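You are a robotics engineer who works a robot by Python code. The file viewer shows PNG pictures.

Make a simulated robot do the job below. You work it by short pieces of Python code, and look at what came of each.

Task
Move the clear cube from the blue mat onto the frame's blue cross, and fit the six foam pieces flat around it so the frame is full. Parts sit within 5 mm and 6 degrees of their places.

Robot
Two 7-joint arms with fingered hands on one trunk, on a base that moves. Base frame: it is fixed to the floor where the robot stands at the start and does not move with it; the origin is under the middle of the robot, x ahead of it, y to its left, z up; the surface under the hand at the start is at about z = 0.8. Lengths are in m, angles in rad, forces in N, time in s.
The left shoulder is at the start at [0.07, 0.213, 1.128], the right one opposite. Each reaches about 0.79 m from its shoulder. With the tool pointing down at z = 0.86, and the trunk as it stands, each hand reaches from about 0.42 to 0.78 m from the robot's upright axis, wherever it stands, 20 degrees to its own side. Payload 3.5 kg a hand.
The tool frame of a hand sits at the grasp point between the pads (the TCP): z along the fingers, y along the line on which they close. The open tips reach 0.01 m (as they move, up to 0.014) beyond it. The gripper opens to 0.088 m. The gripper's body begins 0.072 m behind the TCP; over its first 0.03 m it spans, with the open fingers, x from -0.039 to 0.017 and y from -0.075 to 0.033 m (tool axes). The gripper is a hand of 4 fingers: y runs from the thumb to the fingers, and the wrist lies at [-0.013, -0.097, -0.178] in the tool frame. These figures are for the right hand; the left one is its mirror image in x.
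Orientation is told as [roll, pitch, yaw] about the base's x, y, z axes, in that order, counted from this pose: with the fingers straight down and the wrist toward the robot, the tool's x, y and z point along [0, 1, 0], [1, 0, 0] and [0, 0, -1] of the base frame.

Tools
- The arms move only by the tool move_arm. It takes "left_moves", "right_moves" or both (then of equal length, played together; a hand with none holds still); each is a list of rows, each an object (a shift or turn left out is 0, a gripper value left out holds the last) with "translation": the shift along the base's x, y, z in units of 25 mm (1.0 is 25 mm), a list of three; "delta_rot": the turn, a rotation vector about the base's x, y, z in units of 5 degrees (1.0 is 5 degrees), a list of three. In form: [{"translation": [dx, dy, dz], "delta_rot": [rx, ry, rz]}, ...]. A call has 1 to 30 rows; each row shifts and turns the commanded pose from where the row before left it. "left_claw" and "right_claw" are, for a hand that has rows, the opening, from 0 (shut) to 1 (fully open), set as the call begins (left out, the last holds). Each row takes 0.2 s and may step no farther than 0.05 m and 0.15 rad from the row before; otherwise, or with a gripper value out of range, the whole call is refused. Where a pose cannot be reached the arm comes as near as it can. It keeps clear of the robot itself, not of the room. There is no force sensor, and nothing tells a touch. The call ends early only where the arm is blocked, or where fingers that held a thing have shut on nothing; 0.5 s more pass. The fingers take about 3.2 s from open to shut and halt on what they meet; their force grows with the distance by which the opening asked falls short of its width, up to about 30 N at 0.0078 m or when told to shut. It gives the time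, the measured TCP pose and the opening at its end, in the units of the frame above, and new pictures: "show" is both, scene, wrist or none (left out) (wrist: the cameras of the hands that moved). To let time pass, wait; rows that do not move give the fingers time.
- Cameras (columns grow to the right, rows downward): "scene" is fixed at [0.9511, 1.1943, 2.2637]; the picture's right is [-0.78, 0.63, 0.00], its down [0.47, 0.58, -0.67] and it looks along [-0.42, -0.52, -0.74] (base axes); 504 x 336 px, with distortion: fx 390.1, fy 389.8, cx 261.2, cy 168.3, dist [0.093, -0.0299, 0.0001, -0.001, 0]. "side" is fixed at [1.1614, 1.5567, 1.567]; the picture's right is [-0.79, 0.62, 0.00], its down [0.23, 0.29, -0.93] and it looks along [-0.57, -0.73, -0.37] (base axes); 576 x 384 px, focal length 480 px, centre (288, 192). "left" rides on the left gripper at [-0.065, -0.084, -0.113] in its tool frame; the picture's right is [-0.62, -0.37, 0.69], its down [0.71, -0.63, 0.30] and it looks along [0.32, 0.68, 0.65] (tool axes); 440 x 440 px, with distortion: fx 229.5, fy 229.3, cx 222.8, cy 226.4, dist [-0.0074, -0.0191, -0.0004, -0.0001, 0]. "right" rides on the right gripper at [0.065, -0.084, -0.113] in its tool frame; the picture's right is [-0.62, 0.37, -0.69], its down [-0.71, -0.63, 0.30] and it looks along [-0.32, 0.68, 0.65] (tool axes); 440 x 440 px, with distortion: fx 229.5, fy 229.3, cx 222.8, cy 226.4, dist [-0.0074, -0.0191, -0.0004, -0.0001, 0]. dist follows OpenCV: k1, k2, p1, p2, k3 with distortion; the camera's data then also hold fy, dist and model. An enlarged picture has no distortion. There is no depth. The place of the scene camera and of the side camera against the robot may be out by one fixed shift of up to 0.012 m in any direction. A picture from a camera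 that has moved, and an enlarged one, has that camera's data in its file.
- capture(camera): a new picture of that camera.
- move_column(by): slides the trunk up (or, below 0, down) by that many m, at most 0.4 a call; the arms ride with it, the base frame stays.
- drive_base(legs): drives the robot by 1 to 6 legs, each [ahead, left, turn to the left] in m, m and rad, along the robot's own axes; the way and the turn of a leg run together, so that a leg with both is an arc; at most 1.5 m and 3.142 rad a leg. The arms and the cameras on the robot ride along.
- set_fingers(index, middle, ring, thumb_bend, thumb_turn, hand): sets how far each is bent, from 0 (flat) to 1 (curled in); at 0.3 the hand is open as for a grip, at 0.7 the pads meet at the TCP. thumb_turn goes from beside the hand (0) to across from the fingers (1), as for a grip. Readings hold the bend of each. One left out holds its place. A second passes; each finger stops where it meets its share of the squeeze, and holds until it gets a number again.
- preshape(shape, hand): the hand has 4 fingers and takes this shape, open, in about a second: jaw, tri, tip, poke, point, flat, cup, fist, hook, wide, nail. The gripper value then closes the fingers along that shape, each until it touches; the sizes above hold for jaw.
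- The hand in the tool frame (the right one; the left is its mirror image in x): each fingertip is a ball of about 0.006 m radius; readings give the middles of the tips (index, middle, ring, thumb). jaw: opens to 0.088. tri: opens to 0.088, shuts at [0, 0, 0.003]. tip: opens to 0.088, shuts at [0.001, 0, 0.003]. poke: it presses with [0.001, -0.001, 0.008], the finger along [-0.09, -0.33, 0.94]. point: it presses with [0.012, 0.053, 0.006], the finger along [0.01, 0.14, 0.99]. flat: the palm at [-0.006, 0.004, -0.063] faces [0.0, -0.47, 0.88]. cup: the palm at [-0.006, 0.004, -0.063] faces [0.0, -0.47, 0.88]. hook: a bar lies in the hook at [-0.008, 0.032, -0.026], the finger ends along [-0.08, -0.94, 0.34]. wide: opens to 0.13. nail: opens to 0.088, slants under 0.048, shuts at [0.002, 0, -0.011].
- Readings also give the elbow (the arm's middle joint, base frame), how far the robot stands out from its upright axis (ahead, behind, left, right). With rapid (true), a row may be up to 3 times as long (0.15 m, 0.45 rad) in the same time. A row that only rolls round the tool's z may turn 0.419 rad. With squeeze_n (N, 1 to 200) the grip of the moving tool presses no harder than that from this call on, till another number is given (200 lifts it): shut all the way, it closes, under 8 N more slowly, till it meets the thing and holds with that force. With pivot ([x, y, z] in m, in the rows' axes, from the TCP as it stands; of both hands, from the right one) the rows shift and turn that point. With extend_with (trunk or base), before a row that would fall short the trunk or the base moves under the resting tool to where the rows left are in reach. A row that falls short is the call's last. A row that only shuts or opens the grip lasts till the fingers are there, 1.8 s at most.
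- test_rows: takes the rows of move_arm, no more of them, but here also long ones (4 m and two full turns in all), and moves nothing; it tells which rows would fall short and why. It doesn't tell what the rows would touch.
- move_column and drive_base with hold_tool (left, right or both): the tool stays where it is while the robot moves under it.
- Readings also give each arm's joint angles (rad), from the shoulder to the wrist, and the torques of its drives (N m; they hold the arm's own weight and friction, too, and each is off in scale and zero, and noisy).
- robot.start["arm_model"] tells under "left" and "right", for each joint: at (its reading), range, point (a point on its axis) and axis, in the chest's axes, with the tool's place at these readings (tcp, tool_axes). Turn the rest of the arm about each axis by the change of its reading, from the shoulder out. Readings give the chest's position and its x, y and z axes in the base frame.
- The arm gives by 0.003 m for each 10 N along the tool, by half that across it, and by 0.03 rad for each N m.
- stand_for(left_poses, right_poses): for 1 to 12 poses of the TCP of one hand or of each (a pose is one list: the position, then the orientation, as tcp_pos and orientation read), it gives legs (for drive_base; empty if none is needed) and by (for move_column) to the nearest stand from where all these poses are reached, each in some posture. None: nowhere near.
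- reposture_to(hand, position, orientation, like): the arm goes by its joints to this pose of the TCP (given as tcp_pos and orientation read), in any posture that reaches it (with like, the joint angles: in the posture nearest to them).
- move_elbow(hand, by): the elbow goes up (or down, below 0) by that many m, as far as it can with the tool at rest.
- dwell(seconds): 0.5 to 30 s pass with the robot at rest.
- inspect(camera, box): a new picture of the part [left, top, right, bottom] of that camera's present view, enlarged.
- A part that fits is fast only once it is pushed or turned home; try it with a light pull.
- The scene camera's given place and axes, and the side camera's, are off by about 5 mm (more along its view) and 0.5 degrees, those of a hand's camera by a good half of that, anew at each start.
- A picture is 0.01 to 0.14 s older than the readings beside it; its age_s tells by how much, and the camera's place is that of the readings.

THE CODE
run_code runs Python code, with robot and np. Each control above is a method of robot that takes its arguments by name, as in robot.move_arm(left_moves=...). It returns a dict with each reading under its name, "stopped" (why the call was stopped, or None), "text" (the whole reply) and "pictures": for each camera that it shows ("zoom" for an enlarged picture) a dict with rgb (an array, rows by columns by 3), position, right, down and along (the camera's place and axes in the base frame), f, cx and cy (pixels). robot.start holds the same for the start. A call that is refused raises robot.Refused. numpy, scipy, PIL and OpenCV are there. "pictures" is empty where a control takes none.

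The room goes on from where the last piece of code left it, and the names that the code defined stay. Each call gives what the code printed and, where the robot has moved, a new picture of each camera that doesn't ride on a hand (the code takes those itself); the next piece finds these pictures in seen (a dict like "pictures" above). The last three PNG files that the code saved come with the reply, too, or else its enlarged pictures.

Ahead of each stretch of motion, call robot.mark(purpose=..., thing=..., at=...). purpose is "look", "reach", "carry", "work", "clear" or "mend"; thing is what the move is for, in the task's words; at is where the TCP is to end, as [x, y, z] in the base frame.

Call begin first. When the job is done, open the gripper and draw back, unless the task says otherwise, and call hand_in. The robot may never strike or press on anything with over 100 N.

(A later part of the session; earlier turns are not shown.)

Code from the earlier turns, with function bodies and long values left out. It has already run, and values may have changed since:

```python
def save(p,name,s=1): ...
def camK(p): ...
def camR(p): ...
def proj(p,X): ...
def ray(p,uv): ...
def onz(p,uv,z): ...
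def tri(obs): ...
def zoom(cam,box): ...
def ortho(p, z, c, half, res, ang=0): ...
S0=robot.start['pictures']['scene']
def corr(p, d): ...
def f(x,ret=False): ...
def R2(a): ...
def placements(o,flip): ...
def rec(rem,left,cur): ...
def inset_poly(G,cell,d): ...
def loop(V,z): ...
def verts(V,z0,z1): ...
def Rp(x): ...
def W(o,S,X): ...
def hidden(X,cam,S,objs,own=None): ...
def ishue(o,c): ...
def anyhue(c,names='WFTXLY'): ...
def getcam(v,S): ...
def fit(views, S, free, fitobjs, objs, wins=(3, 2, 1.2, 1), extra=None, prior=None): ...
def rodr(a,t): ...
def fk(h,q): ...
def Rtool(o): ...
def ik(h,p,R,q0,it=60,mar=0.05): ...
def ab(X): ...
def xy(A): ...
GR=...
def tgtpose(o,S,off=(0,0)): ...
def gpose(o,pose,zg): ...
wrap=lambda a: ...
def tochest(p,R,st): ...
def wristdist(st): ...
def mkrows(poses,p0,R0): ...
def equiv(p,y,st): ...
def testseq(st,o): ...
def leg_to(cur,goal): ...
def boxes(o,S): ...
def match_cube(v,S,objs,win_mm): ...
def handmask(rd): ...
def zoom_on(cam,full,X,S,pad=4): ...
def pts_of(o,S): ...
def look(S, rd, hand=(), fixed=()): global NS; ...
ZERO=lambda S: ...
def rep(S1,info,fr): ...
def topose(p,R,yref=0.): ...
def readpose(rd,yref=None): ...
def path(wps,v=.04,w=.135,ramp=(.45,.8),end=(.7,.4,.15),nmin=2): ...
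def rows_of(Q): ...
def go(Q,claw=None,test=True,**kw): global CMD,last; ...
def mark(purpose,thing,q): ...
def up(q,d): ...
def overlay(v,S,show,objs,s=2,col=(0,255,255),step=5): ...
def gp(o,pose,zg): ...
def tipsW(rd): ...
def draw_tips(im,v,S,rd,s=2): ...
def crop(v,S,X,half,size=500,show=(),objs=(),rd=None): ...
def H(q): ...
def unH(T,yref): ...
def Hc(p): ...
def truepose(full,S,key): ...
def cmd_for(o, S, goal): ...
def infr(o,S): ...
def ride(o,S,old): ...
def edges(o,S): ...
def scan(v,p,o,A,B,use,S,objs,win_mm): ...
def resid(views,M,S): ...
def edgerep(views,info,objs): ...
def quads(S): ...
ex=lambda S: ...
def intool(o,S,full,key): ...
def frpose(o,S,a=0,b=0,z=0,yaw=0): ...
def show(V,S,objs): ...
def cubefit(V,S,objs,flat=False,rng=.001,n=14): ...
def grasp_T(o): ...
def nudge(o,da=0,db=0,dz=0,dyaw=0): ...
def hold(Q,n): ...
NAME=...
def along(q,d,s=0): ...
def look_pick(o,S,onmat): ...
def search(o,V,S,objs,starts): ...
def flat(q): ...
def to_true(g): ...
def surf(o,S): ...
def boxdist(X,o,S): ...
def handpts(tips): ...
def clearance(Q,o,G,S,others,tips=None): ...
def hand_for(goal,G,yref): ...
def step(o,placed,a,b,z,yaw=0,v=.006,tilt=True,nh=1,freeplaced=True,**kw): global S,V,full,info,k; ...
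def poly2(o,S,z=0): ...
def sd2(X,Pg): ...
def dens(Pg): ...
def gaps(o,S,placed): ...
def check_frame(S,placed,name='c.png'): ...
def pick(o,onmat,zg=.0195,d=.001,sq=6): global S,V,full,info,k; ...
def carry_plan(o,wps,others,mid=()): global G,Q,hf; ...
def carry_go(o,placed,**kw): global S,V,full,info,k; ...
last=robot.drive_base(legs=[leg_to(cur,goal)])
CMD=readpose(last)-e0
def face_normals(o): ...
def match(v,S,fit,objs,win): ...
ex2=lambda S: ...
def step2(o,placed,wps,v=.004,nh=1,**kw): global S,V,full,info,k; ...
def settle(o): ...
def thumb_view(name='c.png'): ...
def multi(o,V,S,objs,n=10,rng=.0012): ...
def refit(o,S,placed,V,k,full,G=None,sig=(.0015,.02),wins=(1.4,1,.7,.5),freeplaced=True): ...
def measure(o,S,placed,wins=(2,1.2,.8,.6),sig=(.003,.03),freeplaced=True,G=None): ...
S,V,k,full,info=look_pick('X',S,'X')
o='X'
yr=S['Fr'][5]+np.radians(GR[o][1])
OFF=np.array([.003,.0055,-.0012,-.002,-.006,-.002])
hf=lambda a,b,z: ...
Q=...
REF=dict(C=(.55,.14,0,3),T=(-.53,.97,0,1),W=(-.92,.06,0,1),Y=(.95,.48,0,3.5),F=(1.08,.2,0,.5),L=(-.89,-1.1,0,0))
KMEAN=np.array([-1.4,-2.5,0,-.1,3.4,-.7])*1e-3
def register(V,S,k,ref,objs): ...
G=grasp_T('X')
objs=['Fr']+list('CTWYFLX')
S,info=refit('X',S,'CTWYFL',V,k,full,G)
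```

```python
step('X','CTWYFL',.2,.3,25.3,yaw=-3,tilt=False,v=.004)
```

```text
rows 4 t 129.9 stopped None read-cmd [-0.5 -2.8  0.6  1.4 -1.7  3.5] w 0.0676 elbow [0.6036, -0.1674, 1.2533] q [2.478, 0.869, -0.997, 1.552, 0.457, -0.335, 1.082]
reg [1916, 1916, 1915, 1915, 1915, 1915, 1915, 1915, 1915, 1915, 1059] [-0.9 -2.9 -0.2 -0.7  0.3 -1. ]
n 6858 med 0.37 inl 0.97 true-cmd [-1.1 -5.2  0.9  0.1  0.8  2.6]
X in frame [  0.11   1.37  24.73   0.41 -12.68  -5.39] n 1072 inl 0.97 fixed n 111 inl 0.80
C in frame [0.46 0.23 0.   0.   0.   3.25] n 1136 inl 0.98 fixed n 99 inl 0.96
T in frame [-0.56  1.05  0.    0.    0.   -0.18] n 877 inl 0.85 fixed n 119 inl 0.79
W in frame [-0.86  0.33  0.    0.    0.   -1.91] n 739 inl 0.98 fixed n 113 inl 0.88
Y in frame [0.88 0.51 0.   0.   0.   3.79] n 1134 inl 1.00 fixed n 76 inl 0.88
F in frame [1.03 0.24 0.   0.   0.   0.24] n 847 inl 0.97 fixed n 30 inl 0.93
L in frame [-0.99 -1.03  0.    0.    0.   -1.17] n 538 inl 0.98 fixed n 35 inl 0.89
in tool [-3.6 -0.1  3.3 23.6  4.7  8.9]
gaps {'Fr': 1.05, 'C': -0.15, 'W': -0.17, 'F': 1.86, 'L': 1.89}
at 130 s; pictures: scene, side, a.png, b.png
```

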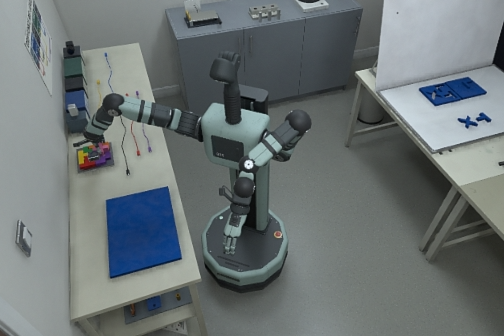

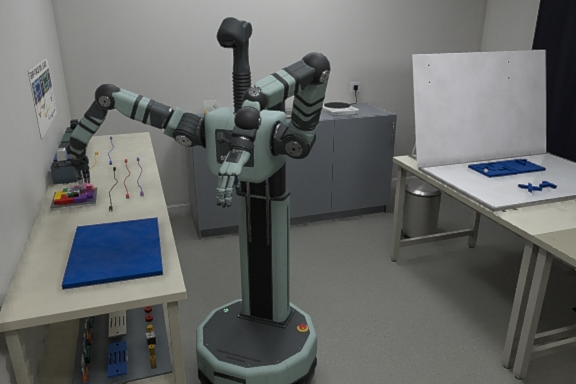

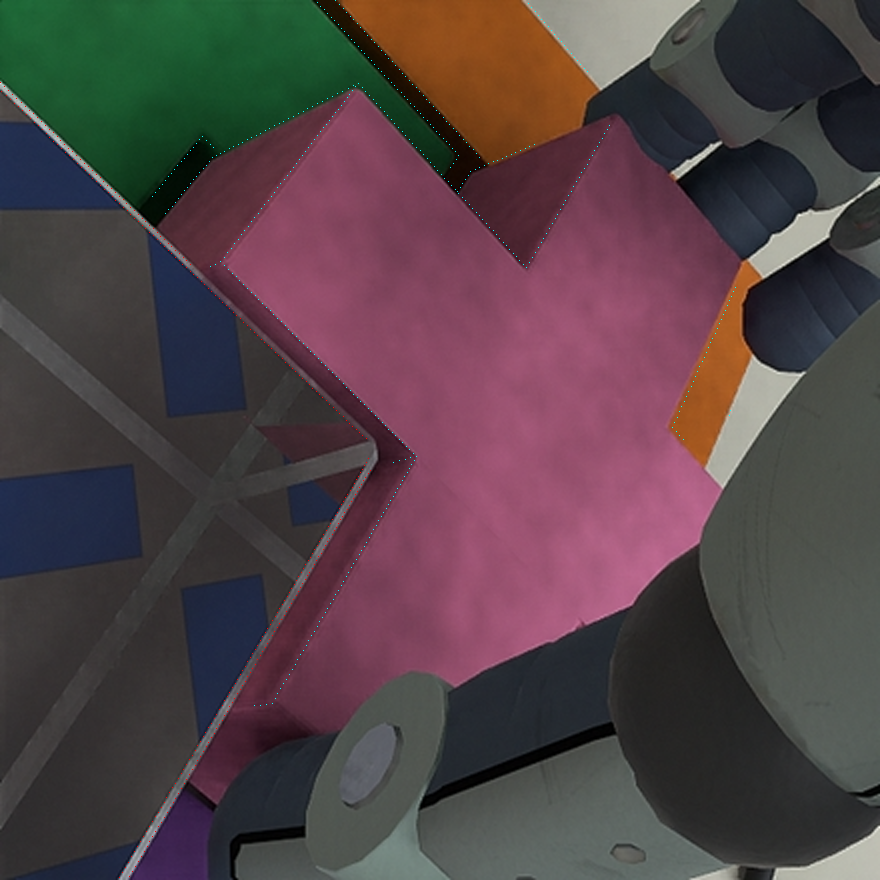

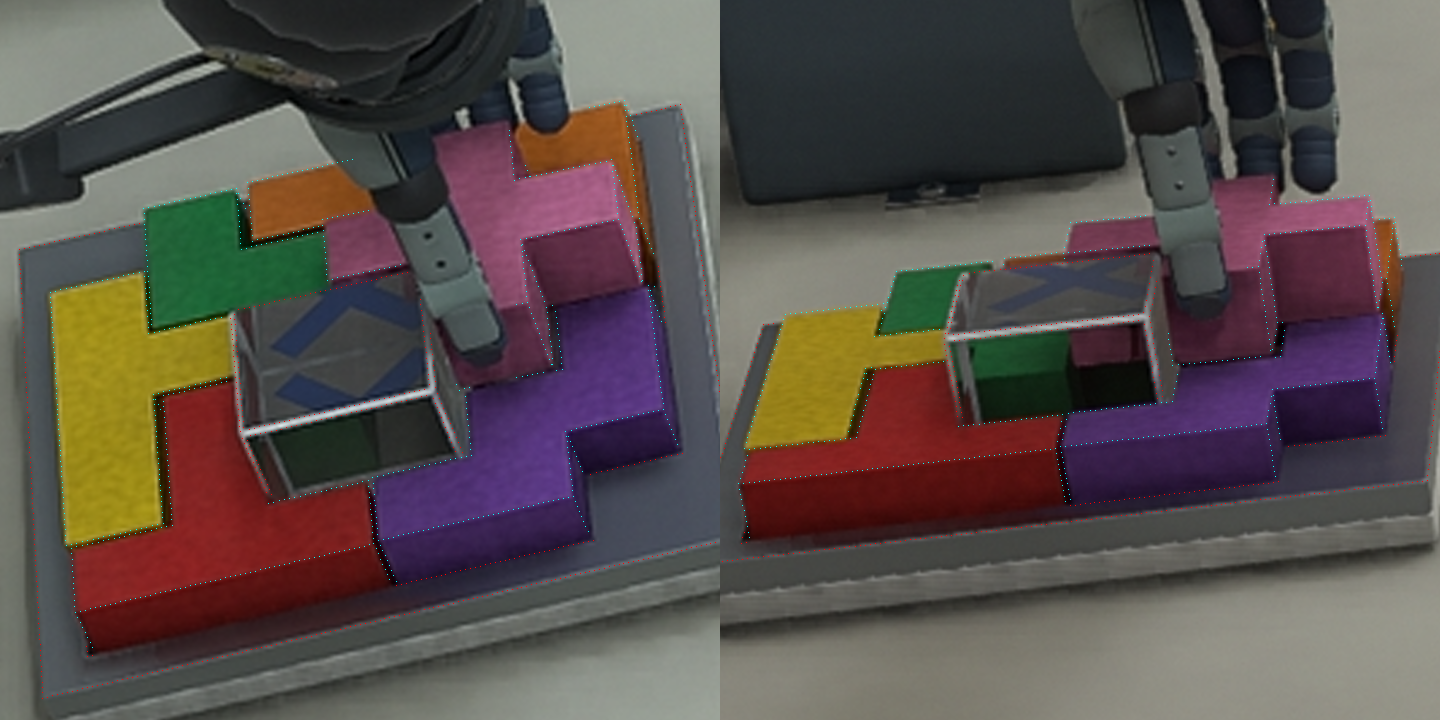

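```python
G=grasp_T('X');gl=[frpose('X',S,*(np.array(w)*1e-3)) for w in[(.1,.4,24.4,-4),(.1,.3,22.8,-3)]]
for q in gl: q[3:5]=S['X'][3:5]
go(hold(np.array([cmd_for('X',S,q) for q in(gl[0],(gl[0]+gl[1])/2,gl[1])]),1));S['X']=gl[-1]
S,V,k,full,info=measure('X',S,'CTWYFL',G=G,sig=(.0015,.02),wins=(1.5,1,.7,.5));gaps('X',S,'CTWYFL');show(V,S,objs)
```

```text
rows 4 t 130.8 stopped None read-cmd [-1.  -4.4  2.3  1.5 -1.7  1.1] w 0.0676 elbow [0.6055, -0.1672, 1.2527] q [2.477, 0.876, -0.998, 1.548, 0.456, -0.333, 1.08]
reg [1993, 1993, 1993, 1993, 1993, 1993, 1993, 1993, 1992, 1648, 1011] [-1.3 -0.9  0.  -1.   2.1  0.4]
n 6884 med 0.36 inl 0.99 true-cmd [-1.8 -5.8  0.9  1.   1.3 -0.3]
X in frame [ -0.31  -0.5   22.81   1.95 -15.6   -5.67] n 1082 inl 0.98 fixed n 101 inl 0.88
C in frame [0.49 0.22 0.   0.   0.   2.9 ] n 1163 inl 0.98 fixed n 97 inl 0.93
T in frame [-0.53  1.04  0.    0.    0.   -0.25] n 862 inl 0.97 fixed n 119 inl 0.78
W in frame [-0.82  0.32  0.    0.    0.   -2.02] n 778 inl 0.98 fixed n 134 inl 0.90
Y in frame [0.91 0.51 0.   0.   0.   3.83] n 1097 inl 1.00 fixed n 77 inl 0.92
F in frame [0.97 0.05 0.   0.   0.   2.17] n 862 inl 0.98 fixed n 30 inl 0.93
L in frame [-0.99 -1.05  0.    0.    0.   -0.66] n 518 inl 0.98 fixed n 35 inl 0.91
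in tool [-3.6 -0.1  3.2 27.2  5.7  9.1]
gaps {'Fr': 0.63, 'C': 1.61, 'W': 1.67, 'F': 0.29, 'L': 1.48}
at 131 s; pictures: scene, side, a.png, b.png
```

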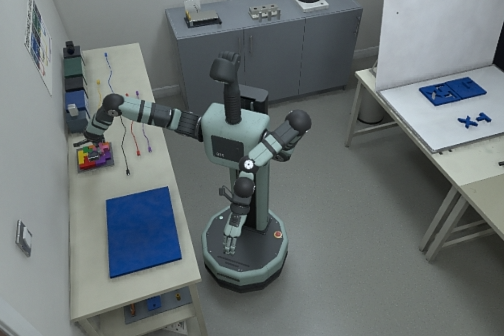

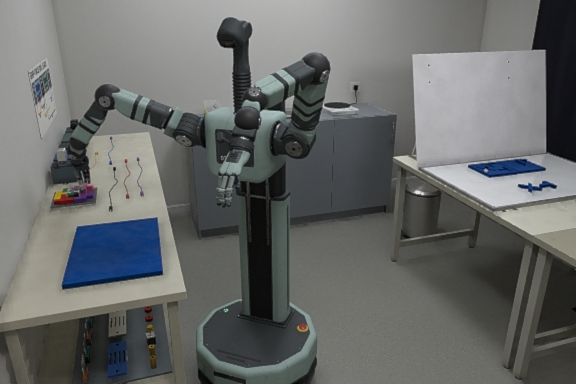

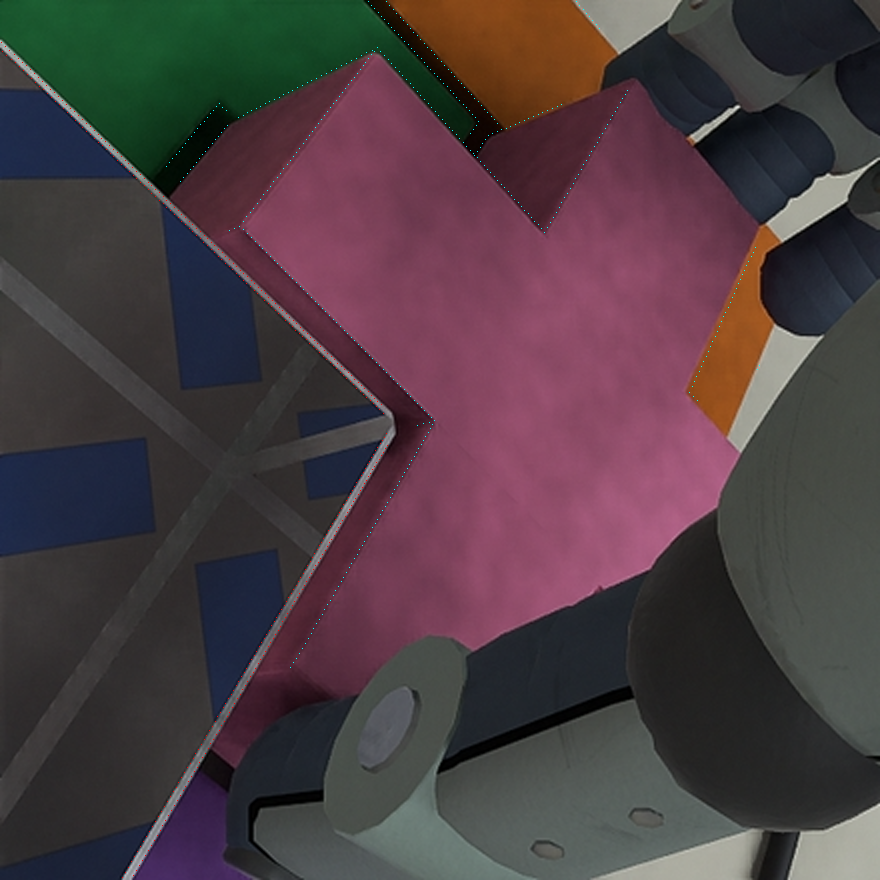

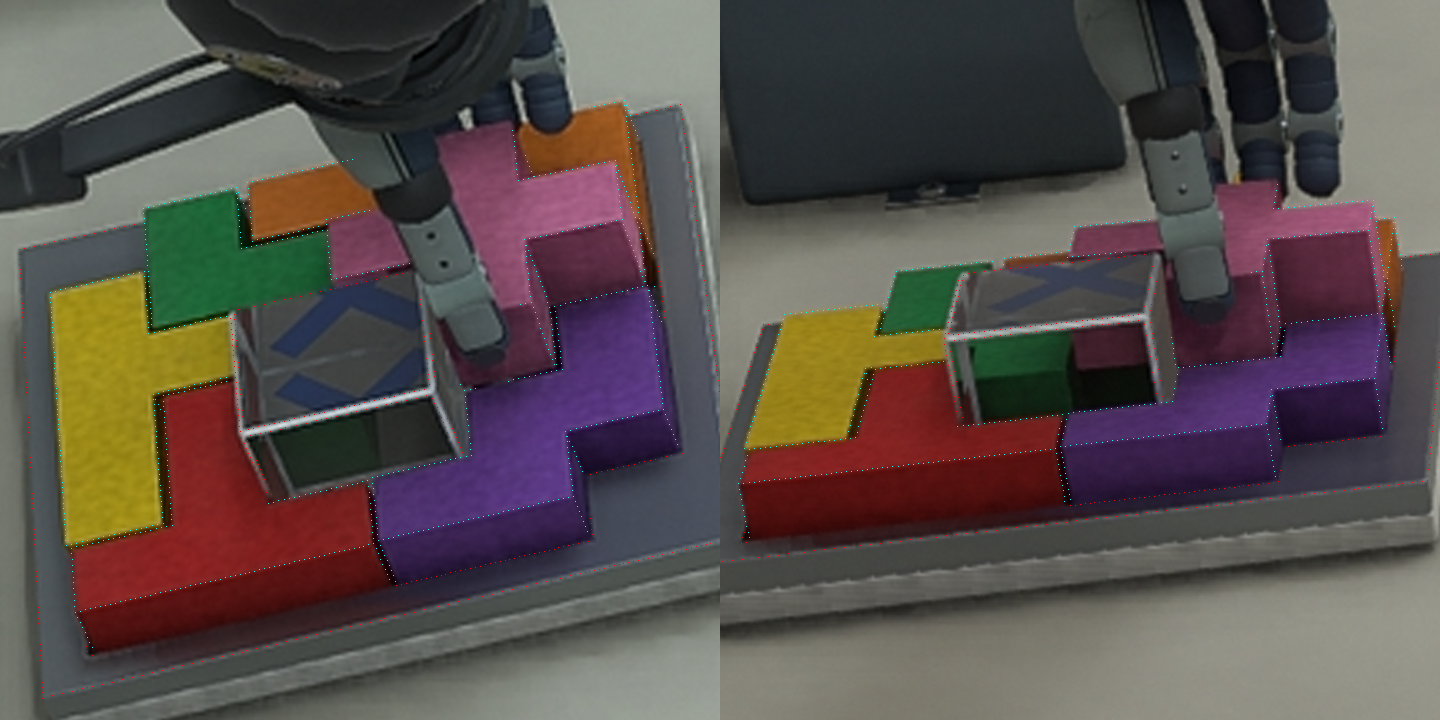

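```python
step2('X','CTWYFL',[(.1,-.2,17,-4),(.5,0,12.0,-2)],v=.004)
```

```text
rows 6 t 132.1 stopped None read-cmd [-1.6 -4.8  2.9 -1.5 -1.2  7.3] w 0.0676 elbow [0.6091, -0.169, 1.244] q [2.438, 0.897, -0.967, 1.527, 0.461, -0.33, 1.075]
reg [2055, 2055, 2055, 2055, 2055, 2055, 2055, 2055, 2055, 2055, 1275] [-1.2 -1.9  0.2 -0.5  1.3  0.5]
n 6262 med 0.35 inl 0.99 true-cmd [-2.9 -6.2  2.  -2.7  2.   4.9]
X in frame [-0.55 -1.13 12.75 -0.35  4.47 -1.05] n 536 inl 0.98 fixed n 65 inl 0.78
C in frame [0.56 0.24 0.   0.   0.   3.04] n 1027 inl 0.98 fixed n 100 inl 0.96
T in frame [-0.49  1.07  0.    0.    0.   -0.62] n 869 inl 0.97 fixed n 119 inl 0.76
W in frame [-0.8   0.34  0.    0.    0.   -2.02] n 777 inl 0.98 fixed n 127 inl 0.86
Y in frame [0.94 0.52 0.   0.   0.   3.77] n 1110 inl 1.00 fixed n 77 inl 0.95
F in frame [1.01 0.02 0.   0.   0.   2.8 ] n 895 inl 0.98 fixed n 34 inl 0.97
L in frame [-0.98 -1.16  0.    0.    0.    0.35] n 515 inl 0.98 fixed n 45 inl 0.93
in tool [-3.2 -0.1  2.9 22.1  8.9  4.9]
gaps {'Fr': 0.44, 'C': 2.08, 'W': 1.33, 'F': -0.14, 'L': 1.01}
at 132 s; pictures: scene, side, a.png, b.png
```

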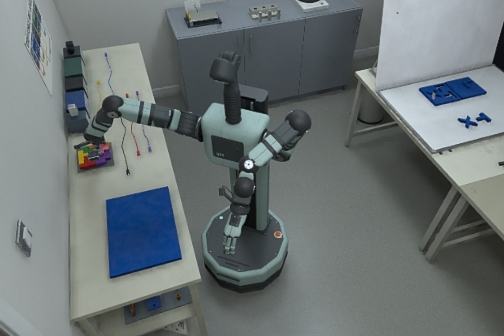

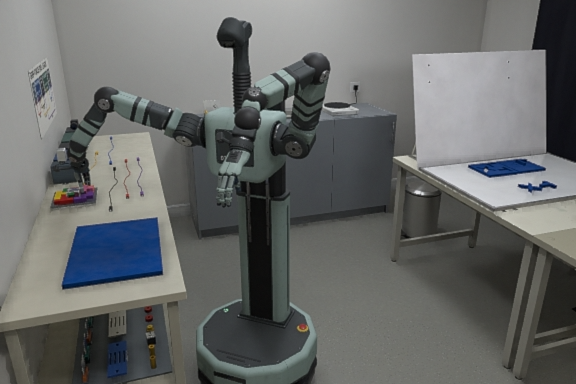

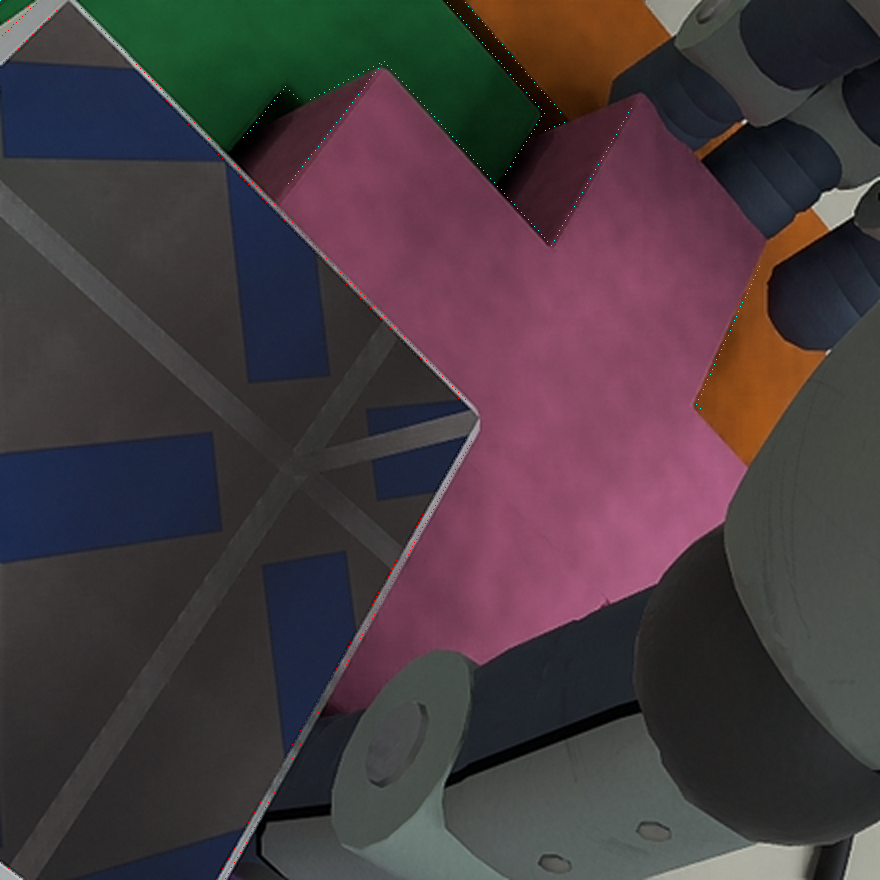

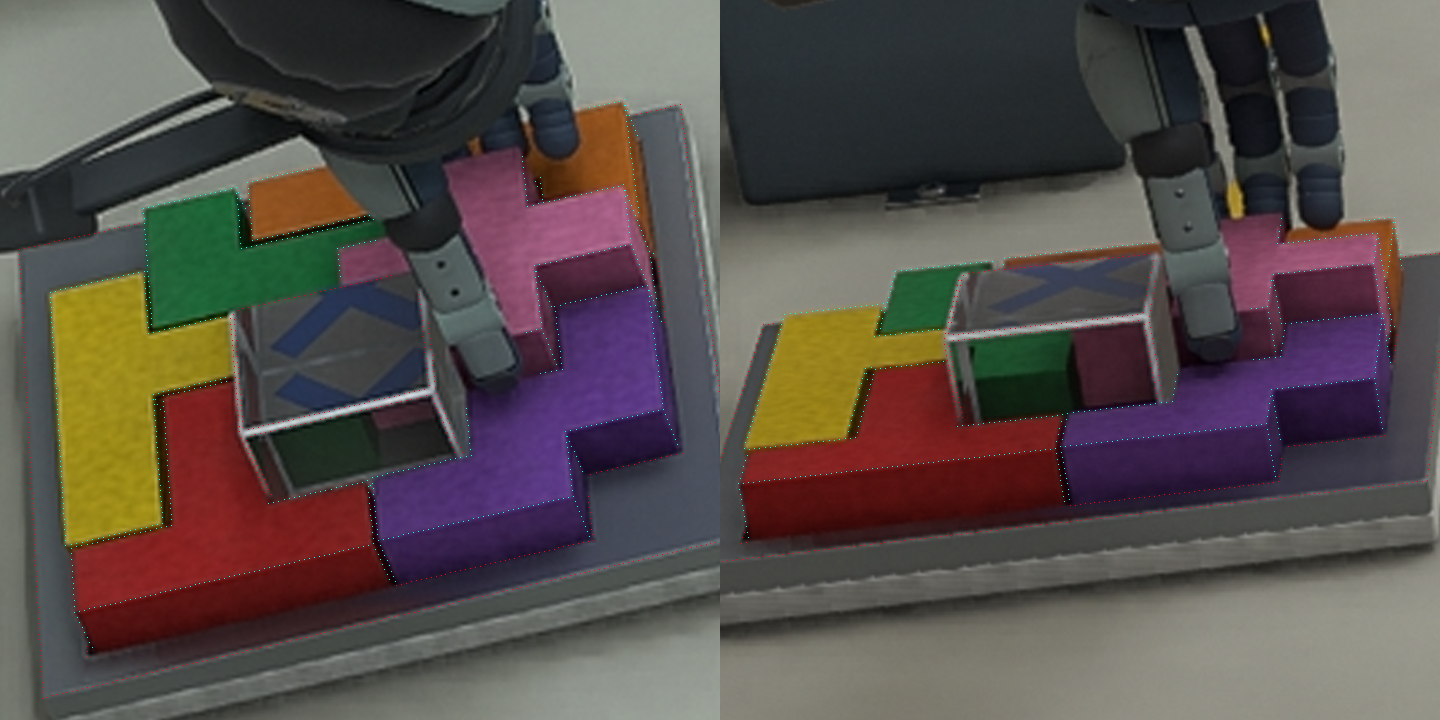

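```python
step('X','CTWYFL',.5,-.2,10.7,yaw=-1,tilt=False,v=.004)
q=infr('X',S)
if q[0]>-.0004 and q[2]<.0125:
    mark('clear',NAME['X'],up(CMD,.06))
    go(np.array([CMD]),claw=1,test=False);print(last['right_fingertips'])
    settle('X')
    S,V,k,full,info=measure('X',S,'CTWYFL',sig=(.0015,.02),wins=(1.5,1,.7,.5));gaps('X',S,'CTWYFL');show(V,S,objs)
```

```text
rows 3 t 132.9 stopped None read-cmd [-1.7 -3.9  2.6 -1.5 -1.2  7.3] w 0.071 elbow [0.61, -0.1682, 1.2413] q [2.428, 0.901, -0.953, 1.522, 0.466, -0.33, 1.079]
reg [1983, 1983, 1982, 1982, 1982, 1982, 1936, 1272, 1111, 1105, 786] [ 0.2 -1.5 -0.   0.4  3.  -1.5]
n 6227 med 0.34 inl 0.99 true-cmd [-2.7 -5.4  1.6 -2.1  0.8  4.4]
X in frame [-0.13  0.44  9.43 -3.39 26.99 -1.64] n 491 inl 0.97 fixed n 58 inl 0.72
C in frame [0.54 0.18 0.   0.   0.   2.67] n 1041 inl 0.98 fixed n 97 inl 0.95
T in frame [-0.5   0.99  0.    0.    0.    0.21] n 880 inl 0.97 fixed n 119 inl 0.80
W in frame [-0.9   0.51  0.    0.    0.   -0.4 ] n 793 inl 0.98 fixed n 125 inl 0.89
Y in frame [0.94 0.44 0.   0.   0.   3.18] n 1105 inl 1.00 fixed n 77 inl 0.95
F in frame [ 0.99 -0.02  0.    0.    0.    2.54] n 887 inl 0.98 fixed n 34 inl 0.91
L in frame [-0.98 -1.16  0.    0.    0.   -0.57] n 497 inl 0.98 fixed n 43 inl 0.91
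in tool [-3.  -0.1  2.  -1.3  4.7  4.8]
gaps {'Fr': 0.86, 'C': 0.71, 'W': 1.02, 'F': 1.44, 'L': 1.79}
rows 1 t 134.9 stopped None read-cmd [-1.7 -4.1  2.3 -1.5 -1.2  7.3] w 0.083 elbow [0.61, -0.1682, 1.2413] q [2.428, 0.902, -0.953, 1.522, 0.466, -0.33, 1.079]
[[0.0048, 0.0491, 0.0018], [-0.0088, 0.0502, 0.0028], [-0.0227, 0.0498, 0.0009], [-0.0009, -0.0503, 0.0015]]
reg [2099, 2098, 2098, 2097, 2095, 2095, 2093, 1516, 1231, 1230, 937] [ 0.5 -1.7  0.  -0.9  1.3 -2. ]
n 6541 med 0.35 inl 0.99 true-cmd [-2.7 -5.5  1.2 -1.1  0.5  4.6]
X in frame [ 0.86 -0.01  0.06  3.22  0.98 -2.54] n 551 inl 0.99 fixed n 42 inl 0.86
C in frame [0.53 0.19 0.   0.   0.   2.65] n 1044 inl 0.98 fixed n 94 inl 0.94
T in frame [-0.5   0.97  0.    0.    0.    0.47] n 881 inl 0.97 fixed n 119 inl 0.81
W in frame [-0.84  0.73  0.    0.    0.    1.4 ] n 771 inl 0.96 fixed n 125 inl 0.84
Y in frame [0.94 0.44 0.   0.   0.   3.16] n 1113 inl 1.00 fixed n 77 inl 0.96
F in frame [0.97 0.01 0.   0.   0.   2.62] n 919 inl 0.99 fixed n 33 inl 0.88
L in frame [-1.03 -1.16  0.    0.    0.    1.34] n 727 inl 0.98 fixed n 56 inl 0.91
in tool [-2.6  0.5 -6.9 24.8 10.5  3.7]
gaps {'Fr': 1.83, 'C': 0.58, 'W': 1.61, 'F': 0.93, 'L': 2.11}
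at 135 s; pictures: scene, side, a.png, b.png
```

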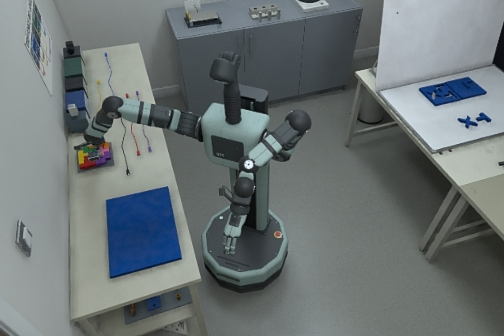

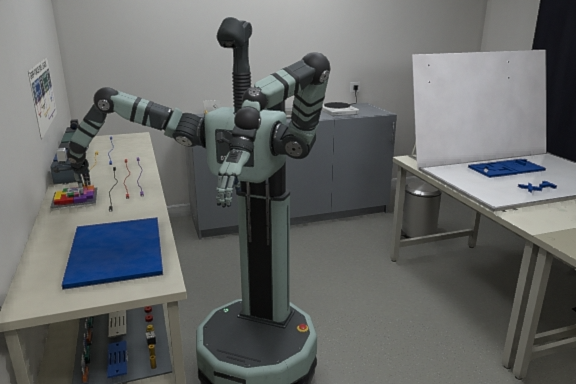

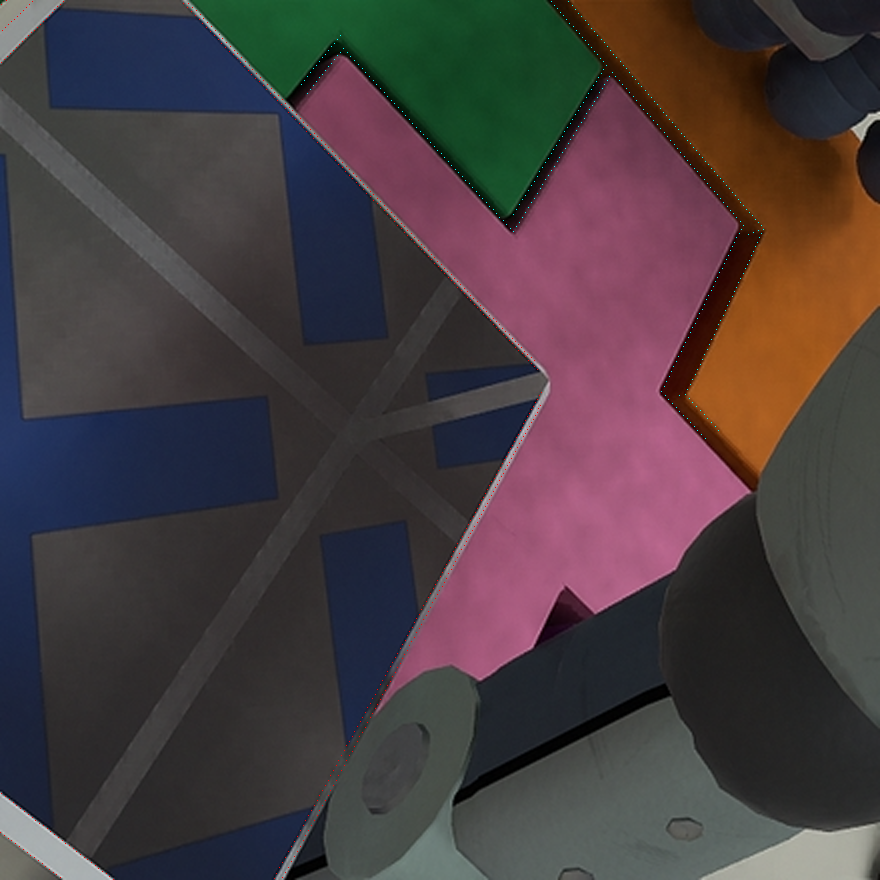

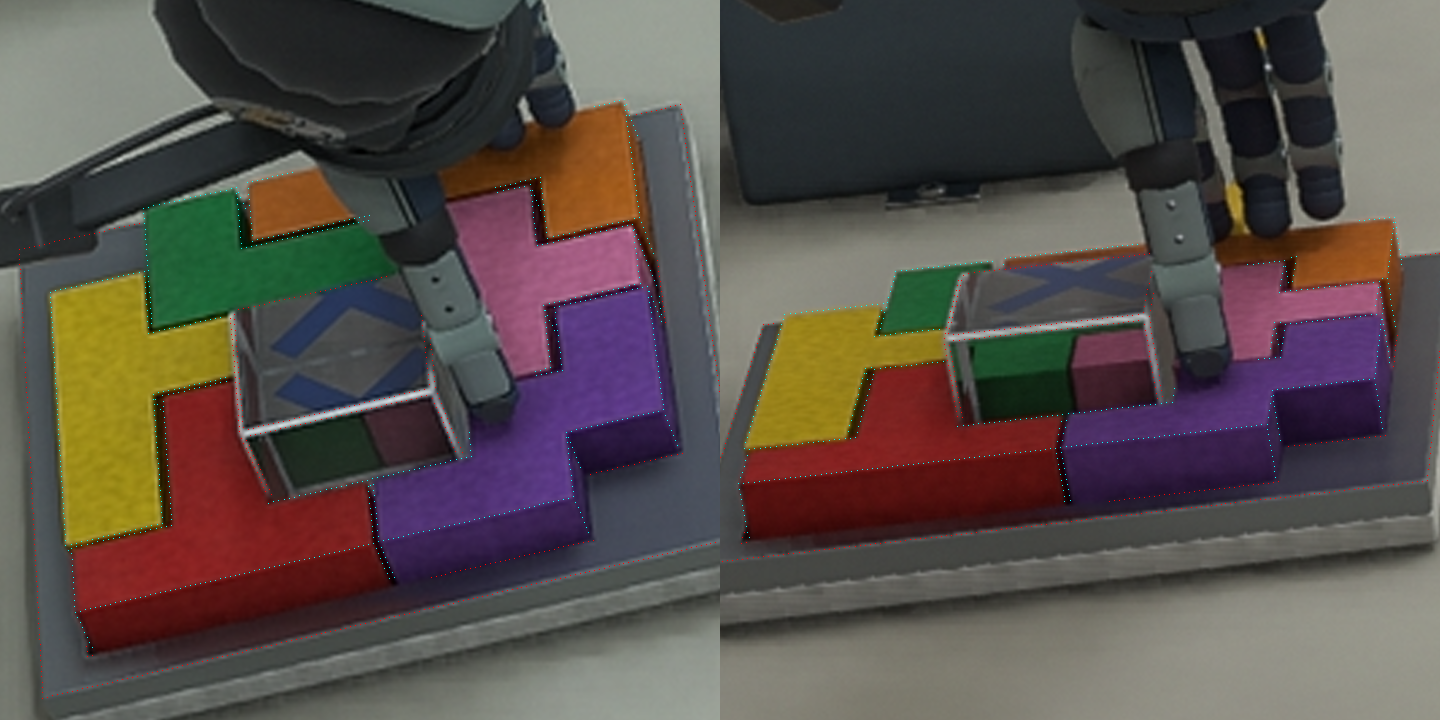

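```python
end=up(CMD,.17);end[:2]+=xy([-.10,-.04])
Q=path([up(CMD,.09)+np.r_[xy([-.003,0]),0,0,0,0],end],v=.035)
mark('clear',NAME['X'],end)
go(Q,claw=1)
V,k,full=look(S,last,hand=['X','Fr']+quads(S)+list('CTWYFL'),fixed=['Fr'])
S1=register(V,S,k,['Fr']+list('TWYFLX'),objs)
fr={k:[.002]*3+[.003]*3,'Fr':[.001,.001,0,0,0,.01]}
for p in 'CTWYFLX': fr[p]=[.001]*3+[.02]*3
S1,info=fit(V,S1,fr,objs,objs,wins=(.8,.6,.5),prior={k:KMEAN});print(info['n'],info['inl'],'frame moved',((S1['Fr']-S['Fr'])*1e3).round(2))
for p in 'CTWYFLX':
    q=infr(p,S1);print(p,'offset mm',(q[:3]*1e3).round(1),'tilt deg',np.degrees(np.hypot(*q[3:5])).round(1),'yaw deg',np.degrees(q[5]).round(1))
save(V[1]['p'],'a.png',2);save(np.vstack([V[-2]['p']['rgb'],V[-1]['p']['rgb'][:,36:540]]),'b.png',1.5)
now=robot.capture(camera='scene')['pictures']['scene']['rgb']
save(np.hstack([S0['rgb'][30:300,50:200],now[30:300,50:200]]),'c.png',3.5)
```

```text
rows 9 t 137.2 stopped None read-cmd [-1.5 -4.8  1.4  3.1  5.6  6.3] w 0.083 elbow [0.5518, -0.0948, 1.3531] q [2.69, 0.445, -1.574, 1.908, 0.096, -0.419, 0.913]
reg [1434, 1433, 1409, 1408, 1372, 1345, 1341, 1337, 1097, 951, 906] [-0.6 -5.4  0.8 -8.6  0.9 -5.1]
3601 0.9833379616773119 frame moved [-0.11 -0.21  0.    0.    0.    1.89]
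C offset mm [0.6 0.4 0.2] tilt deg 0.2 yaw deg 0.0
T offset mm [-0.5  1.   0.3] tilt deg 0.7 yaw deg -0.3
W offset mm [-0.7  1.  -0.2] tilt deg 0.3 yaw deg 0.1
Y offset mm [ 1.2  0.5 -0.1] tilt deg 0.0 yaw deg 0.1
F offset mm [ 0.9  0.1 -0.1] tilt deg 0.3 yaw deg 0.0
L offset mm [-0.9 -1.1 -0.2] tilt deg 0.4 yaw deg 0.0
X offset mm [1.  0.1 0.1] tilt deg 0.5 yaw deg 0.1
at 137 s; pictures: scene, side, a.png, b.png, c.png
```

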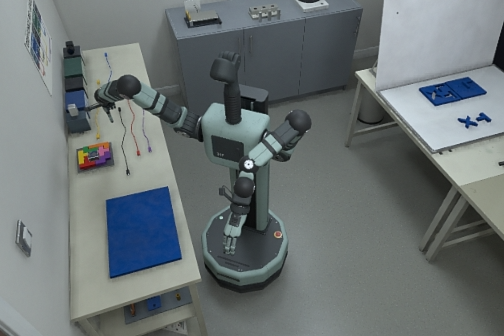

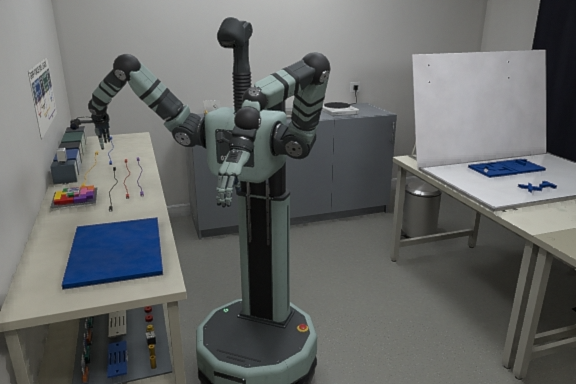

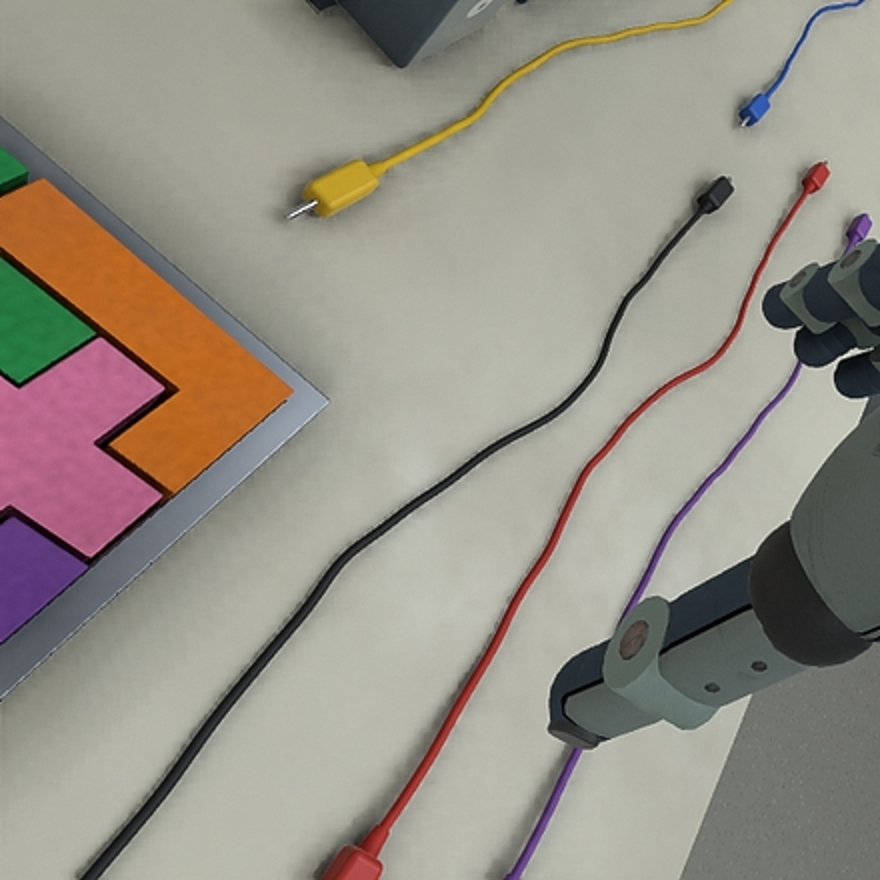

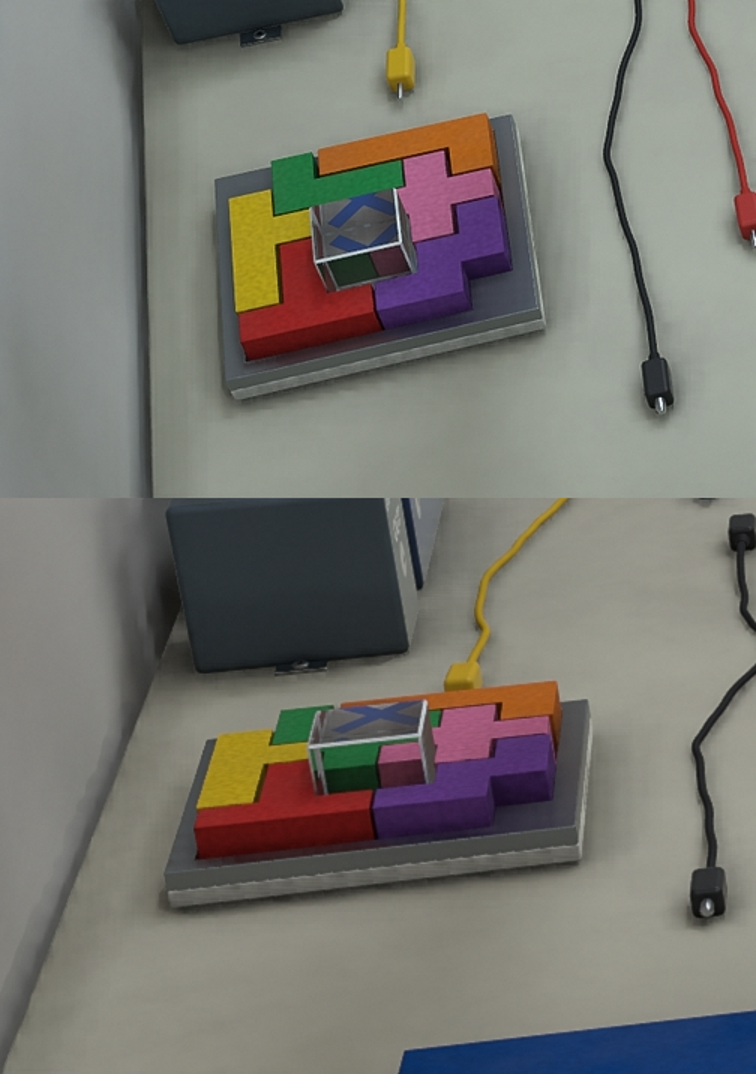

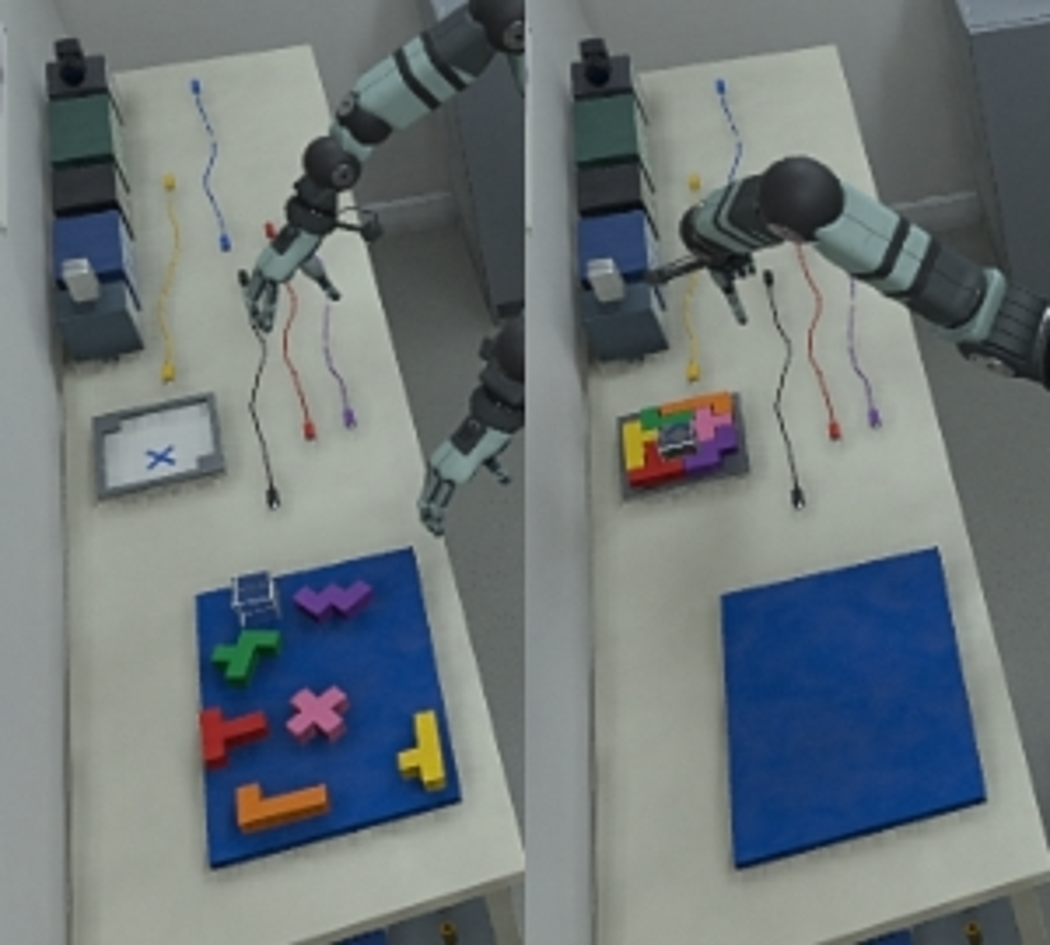

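Request:
hand_in()

```text
Handed in.
```

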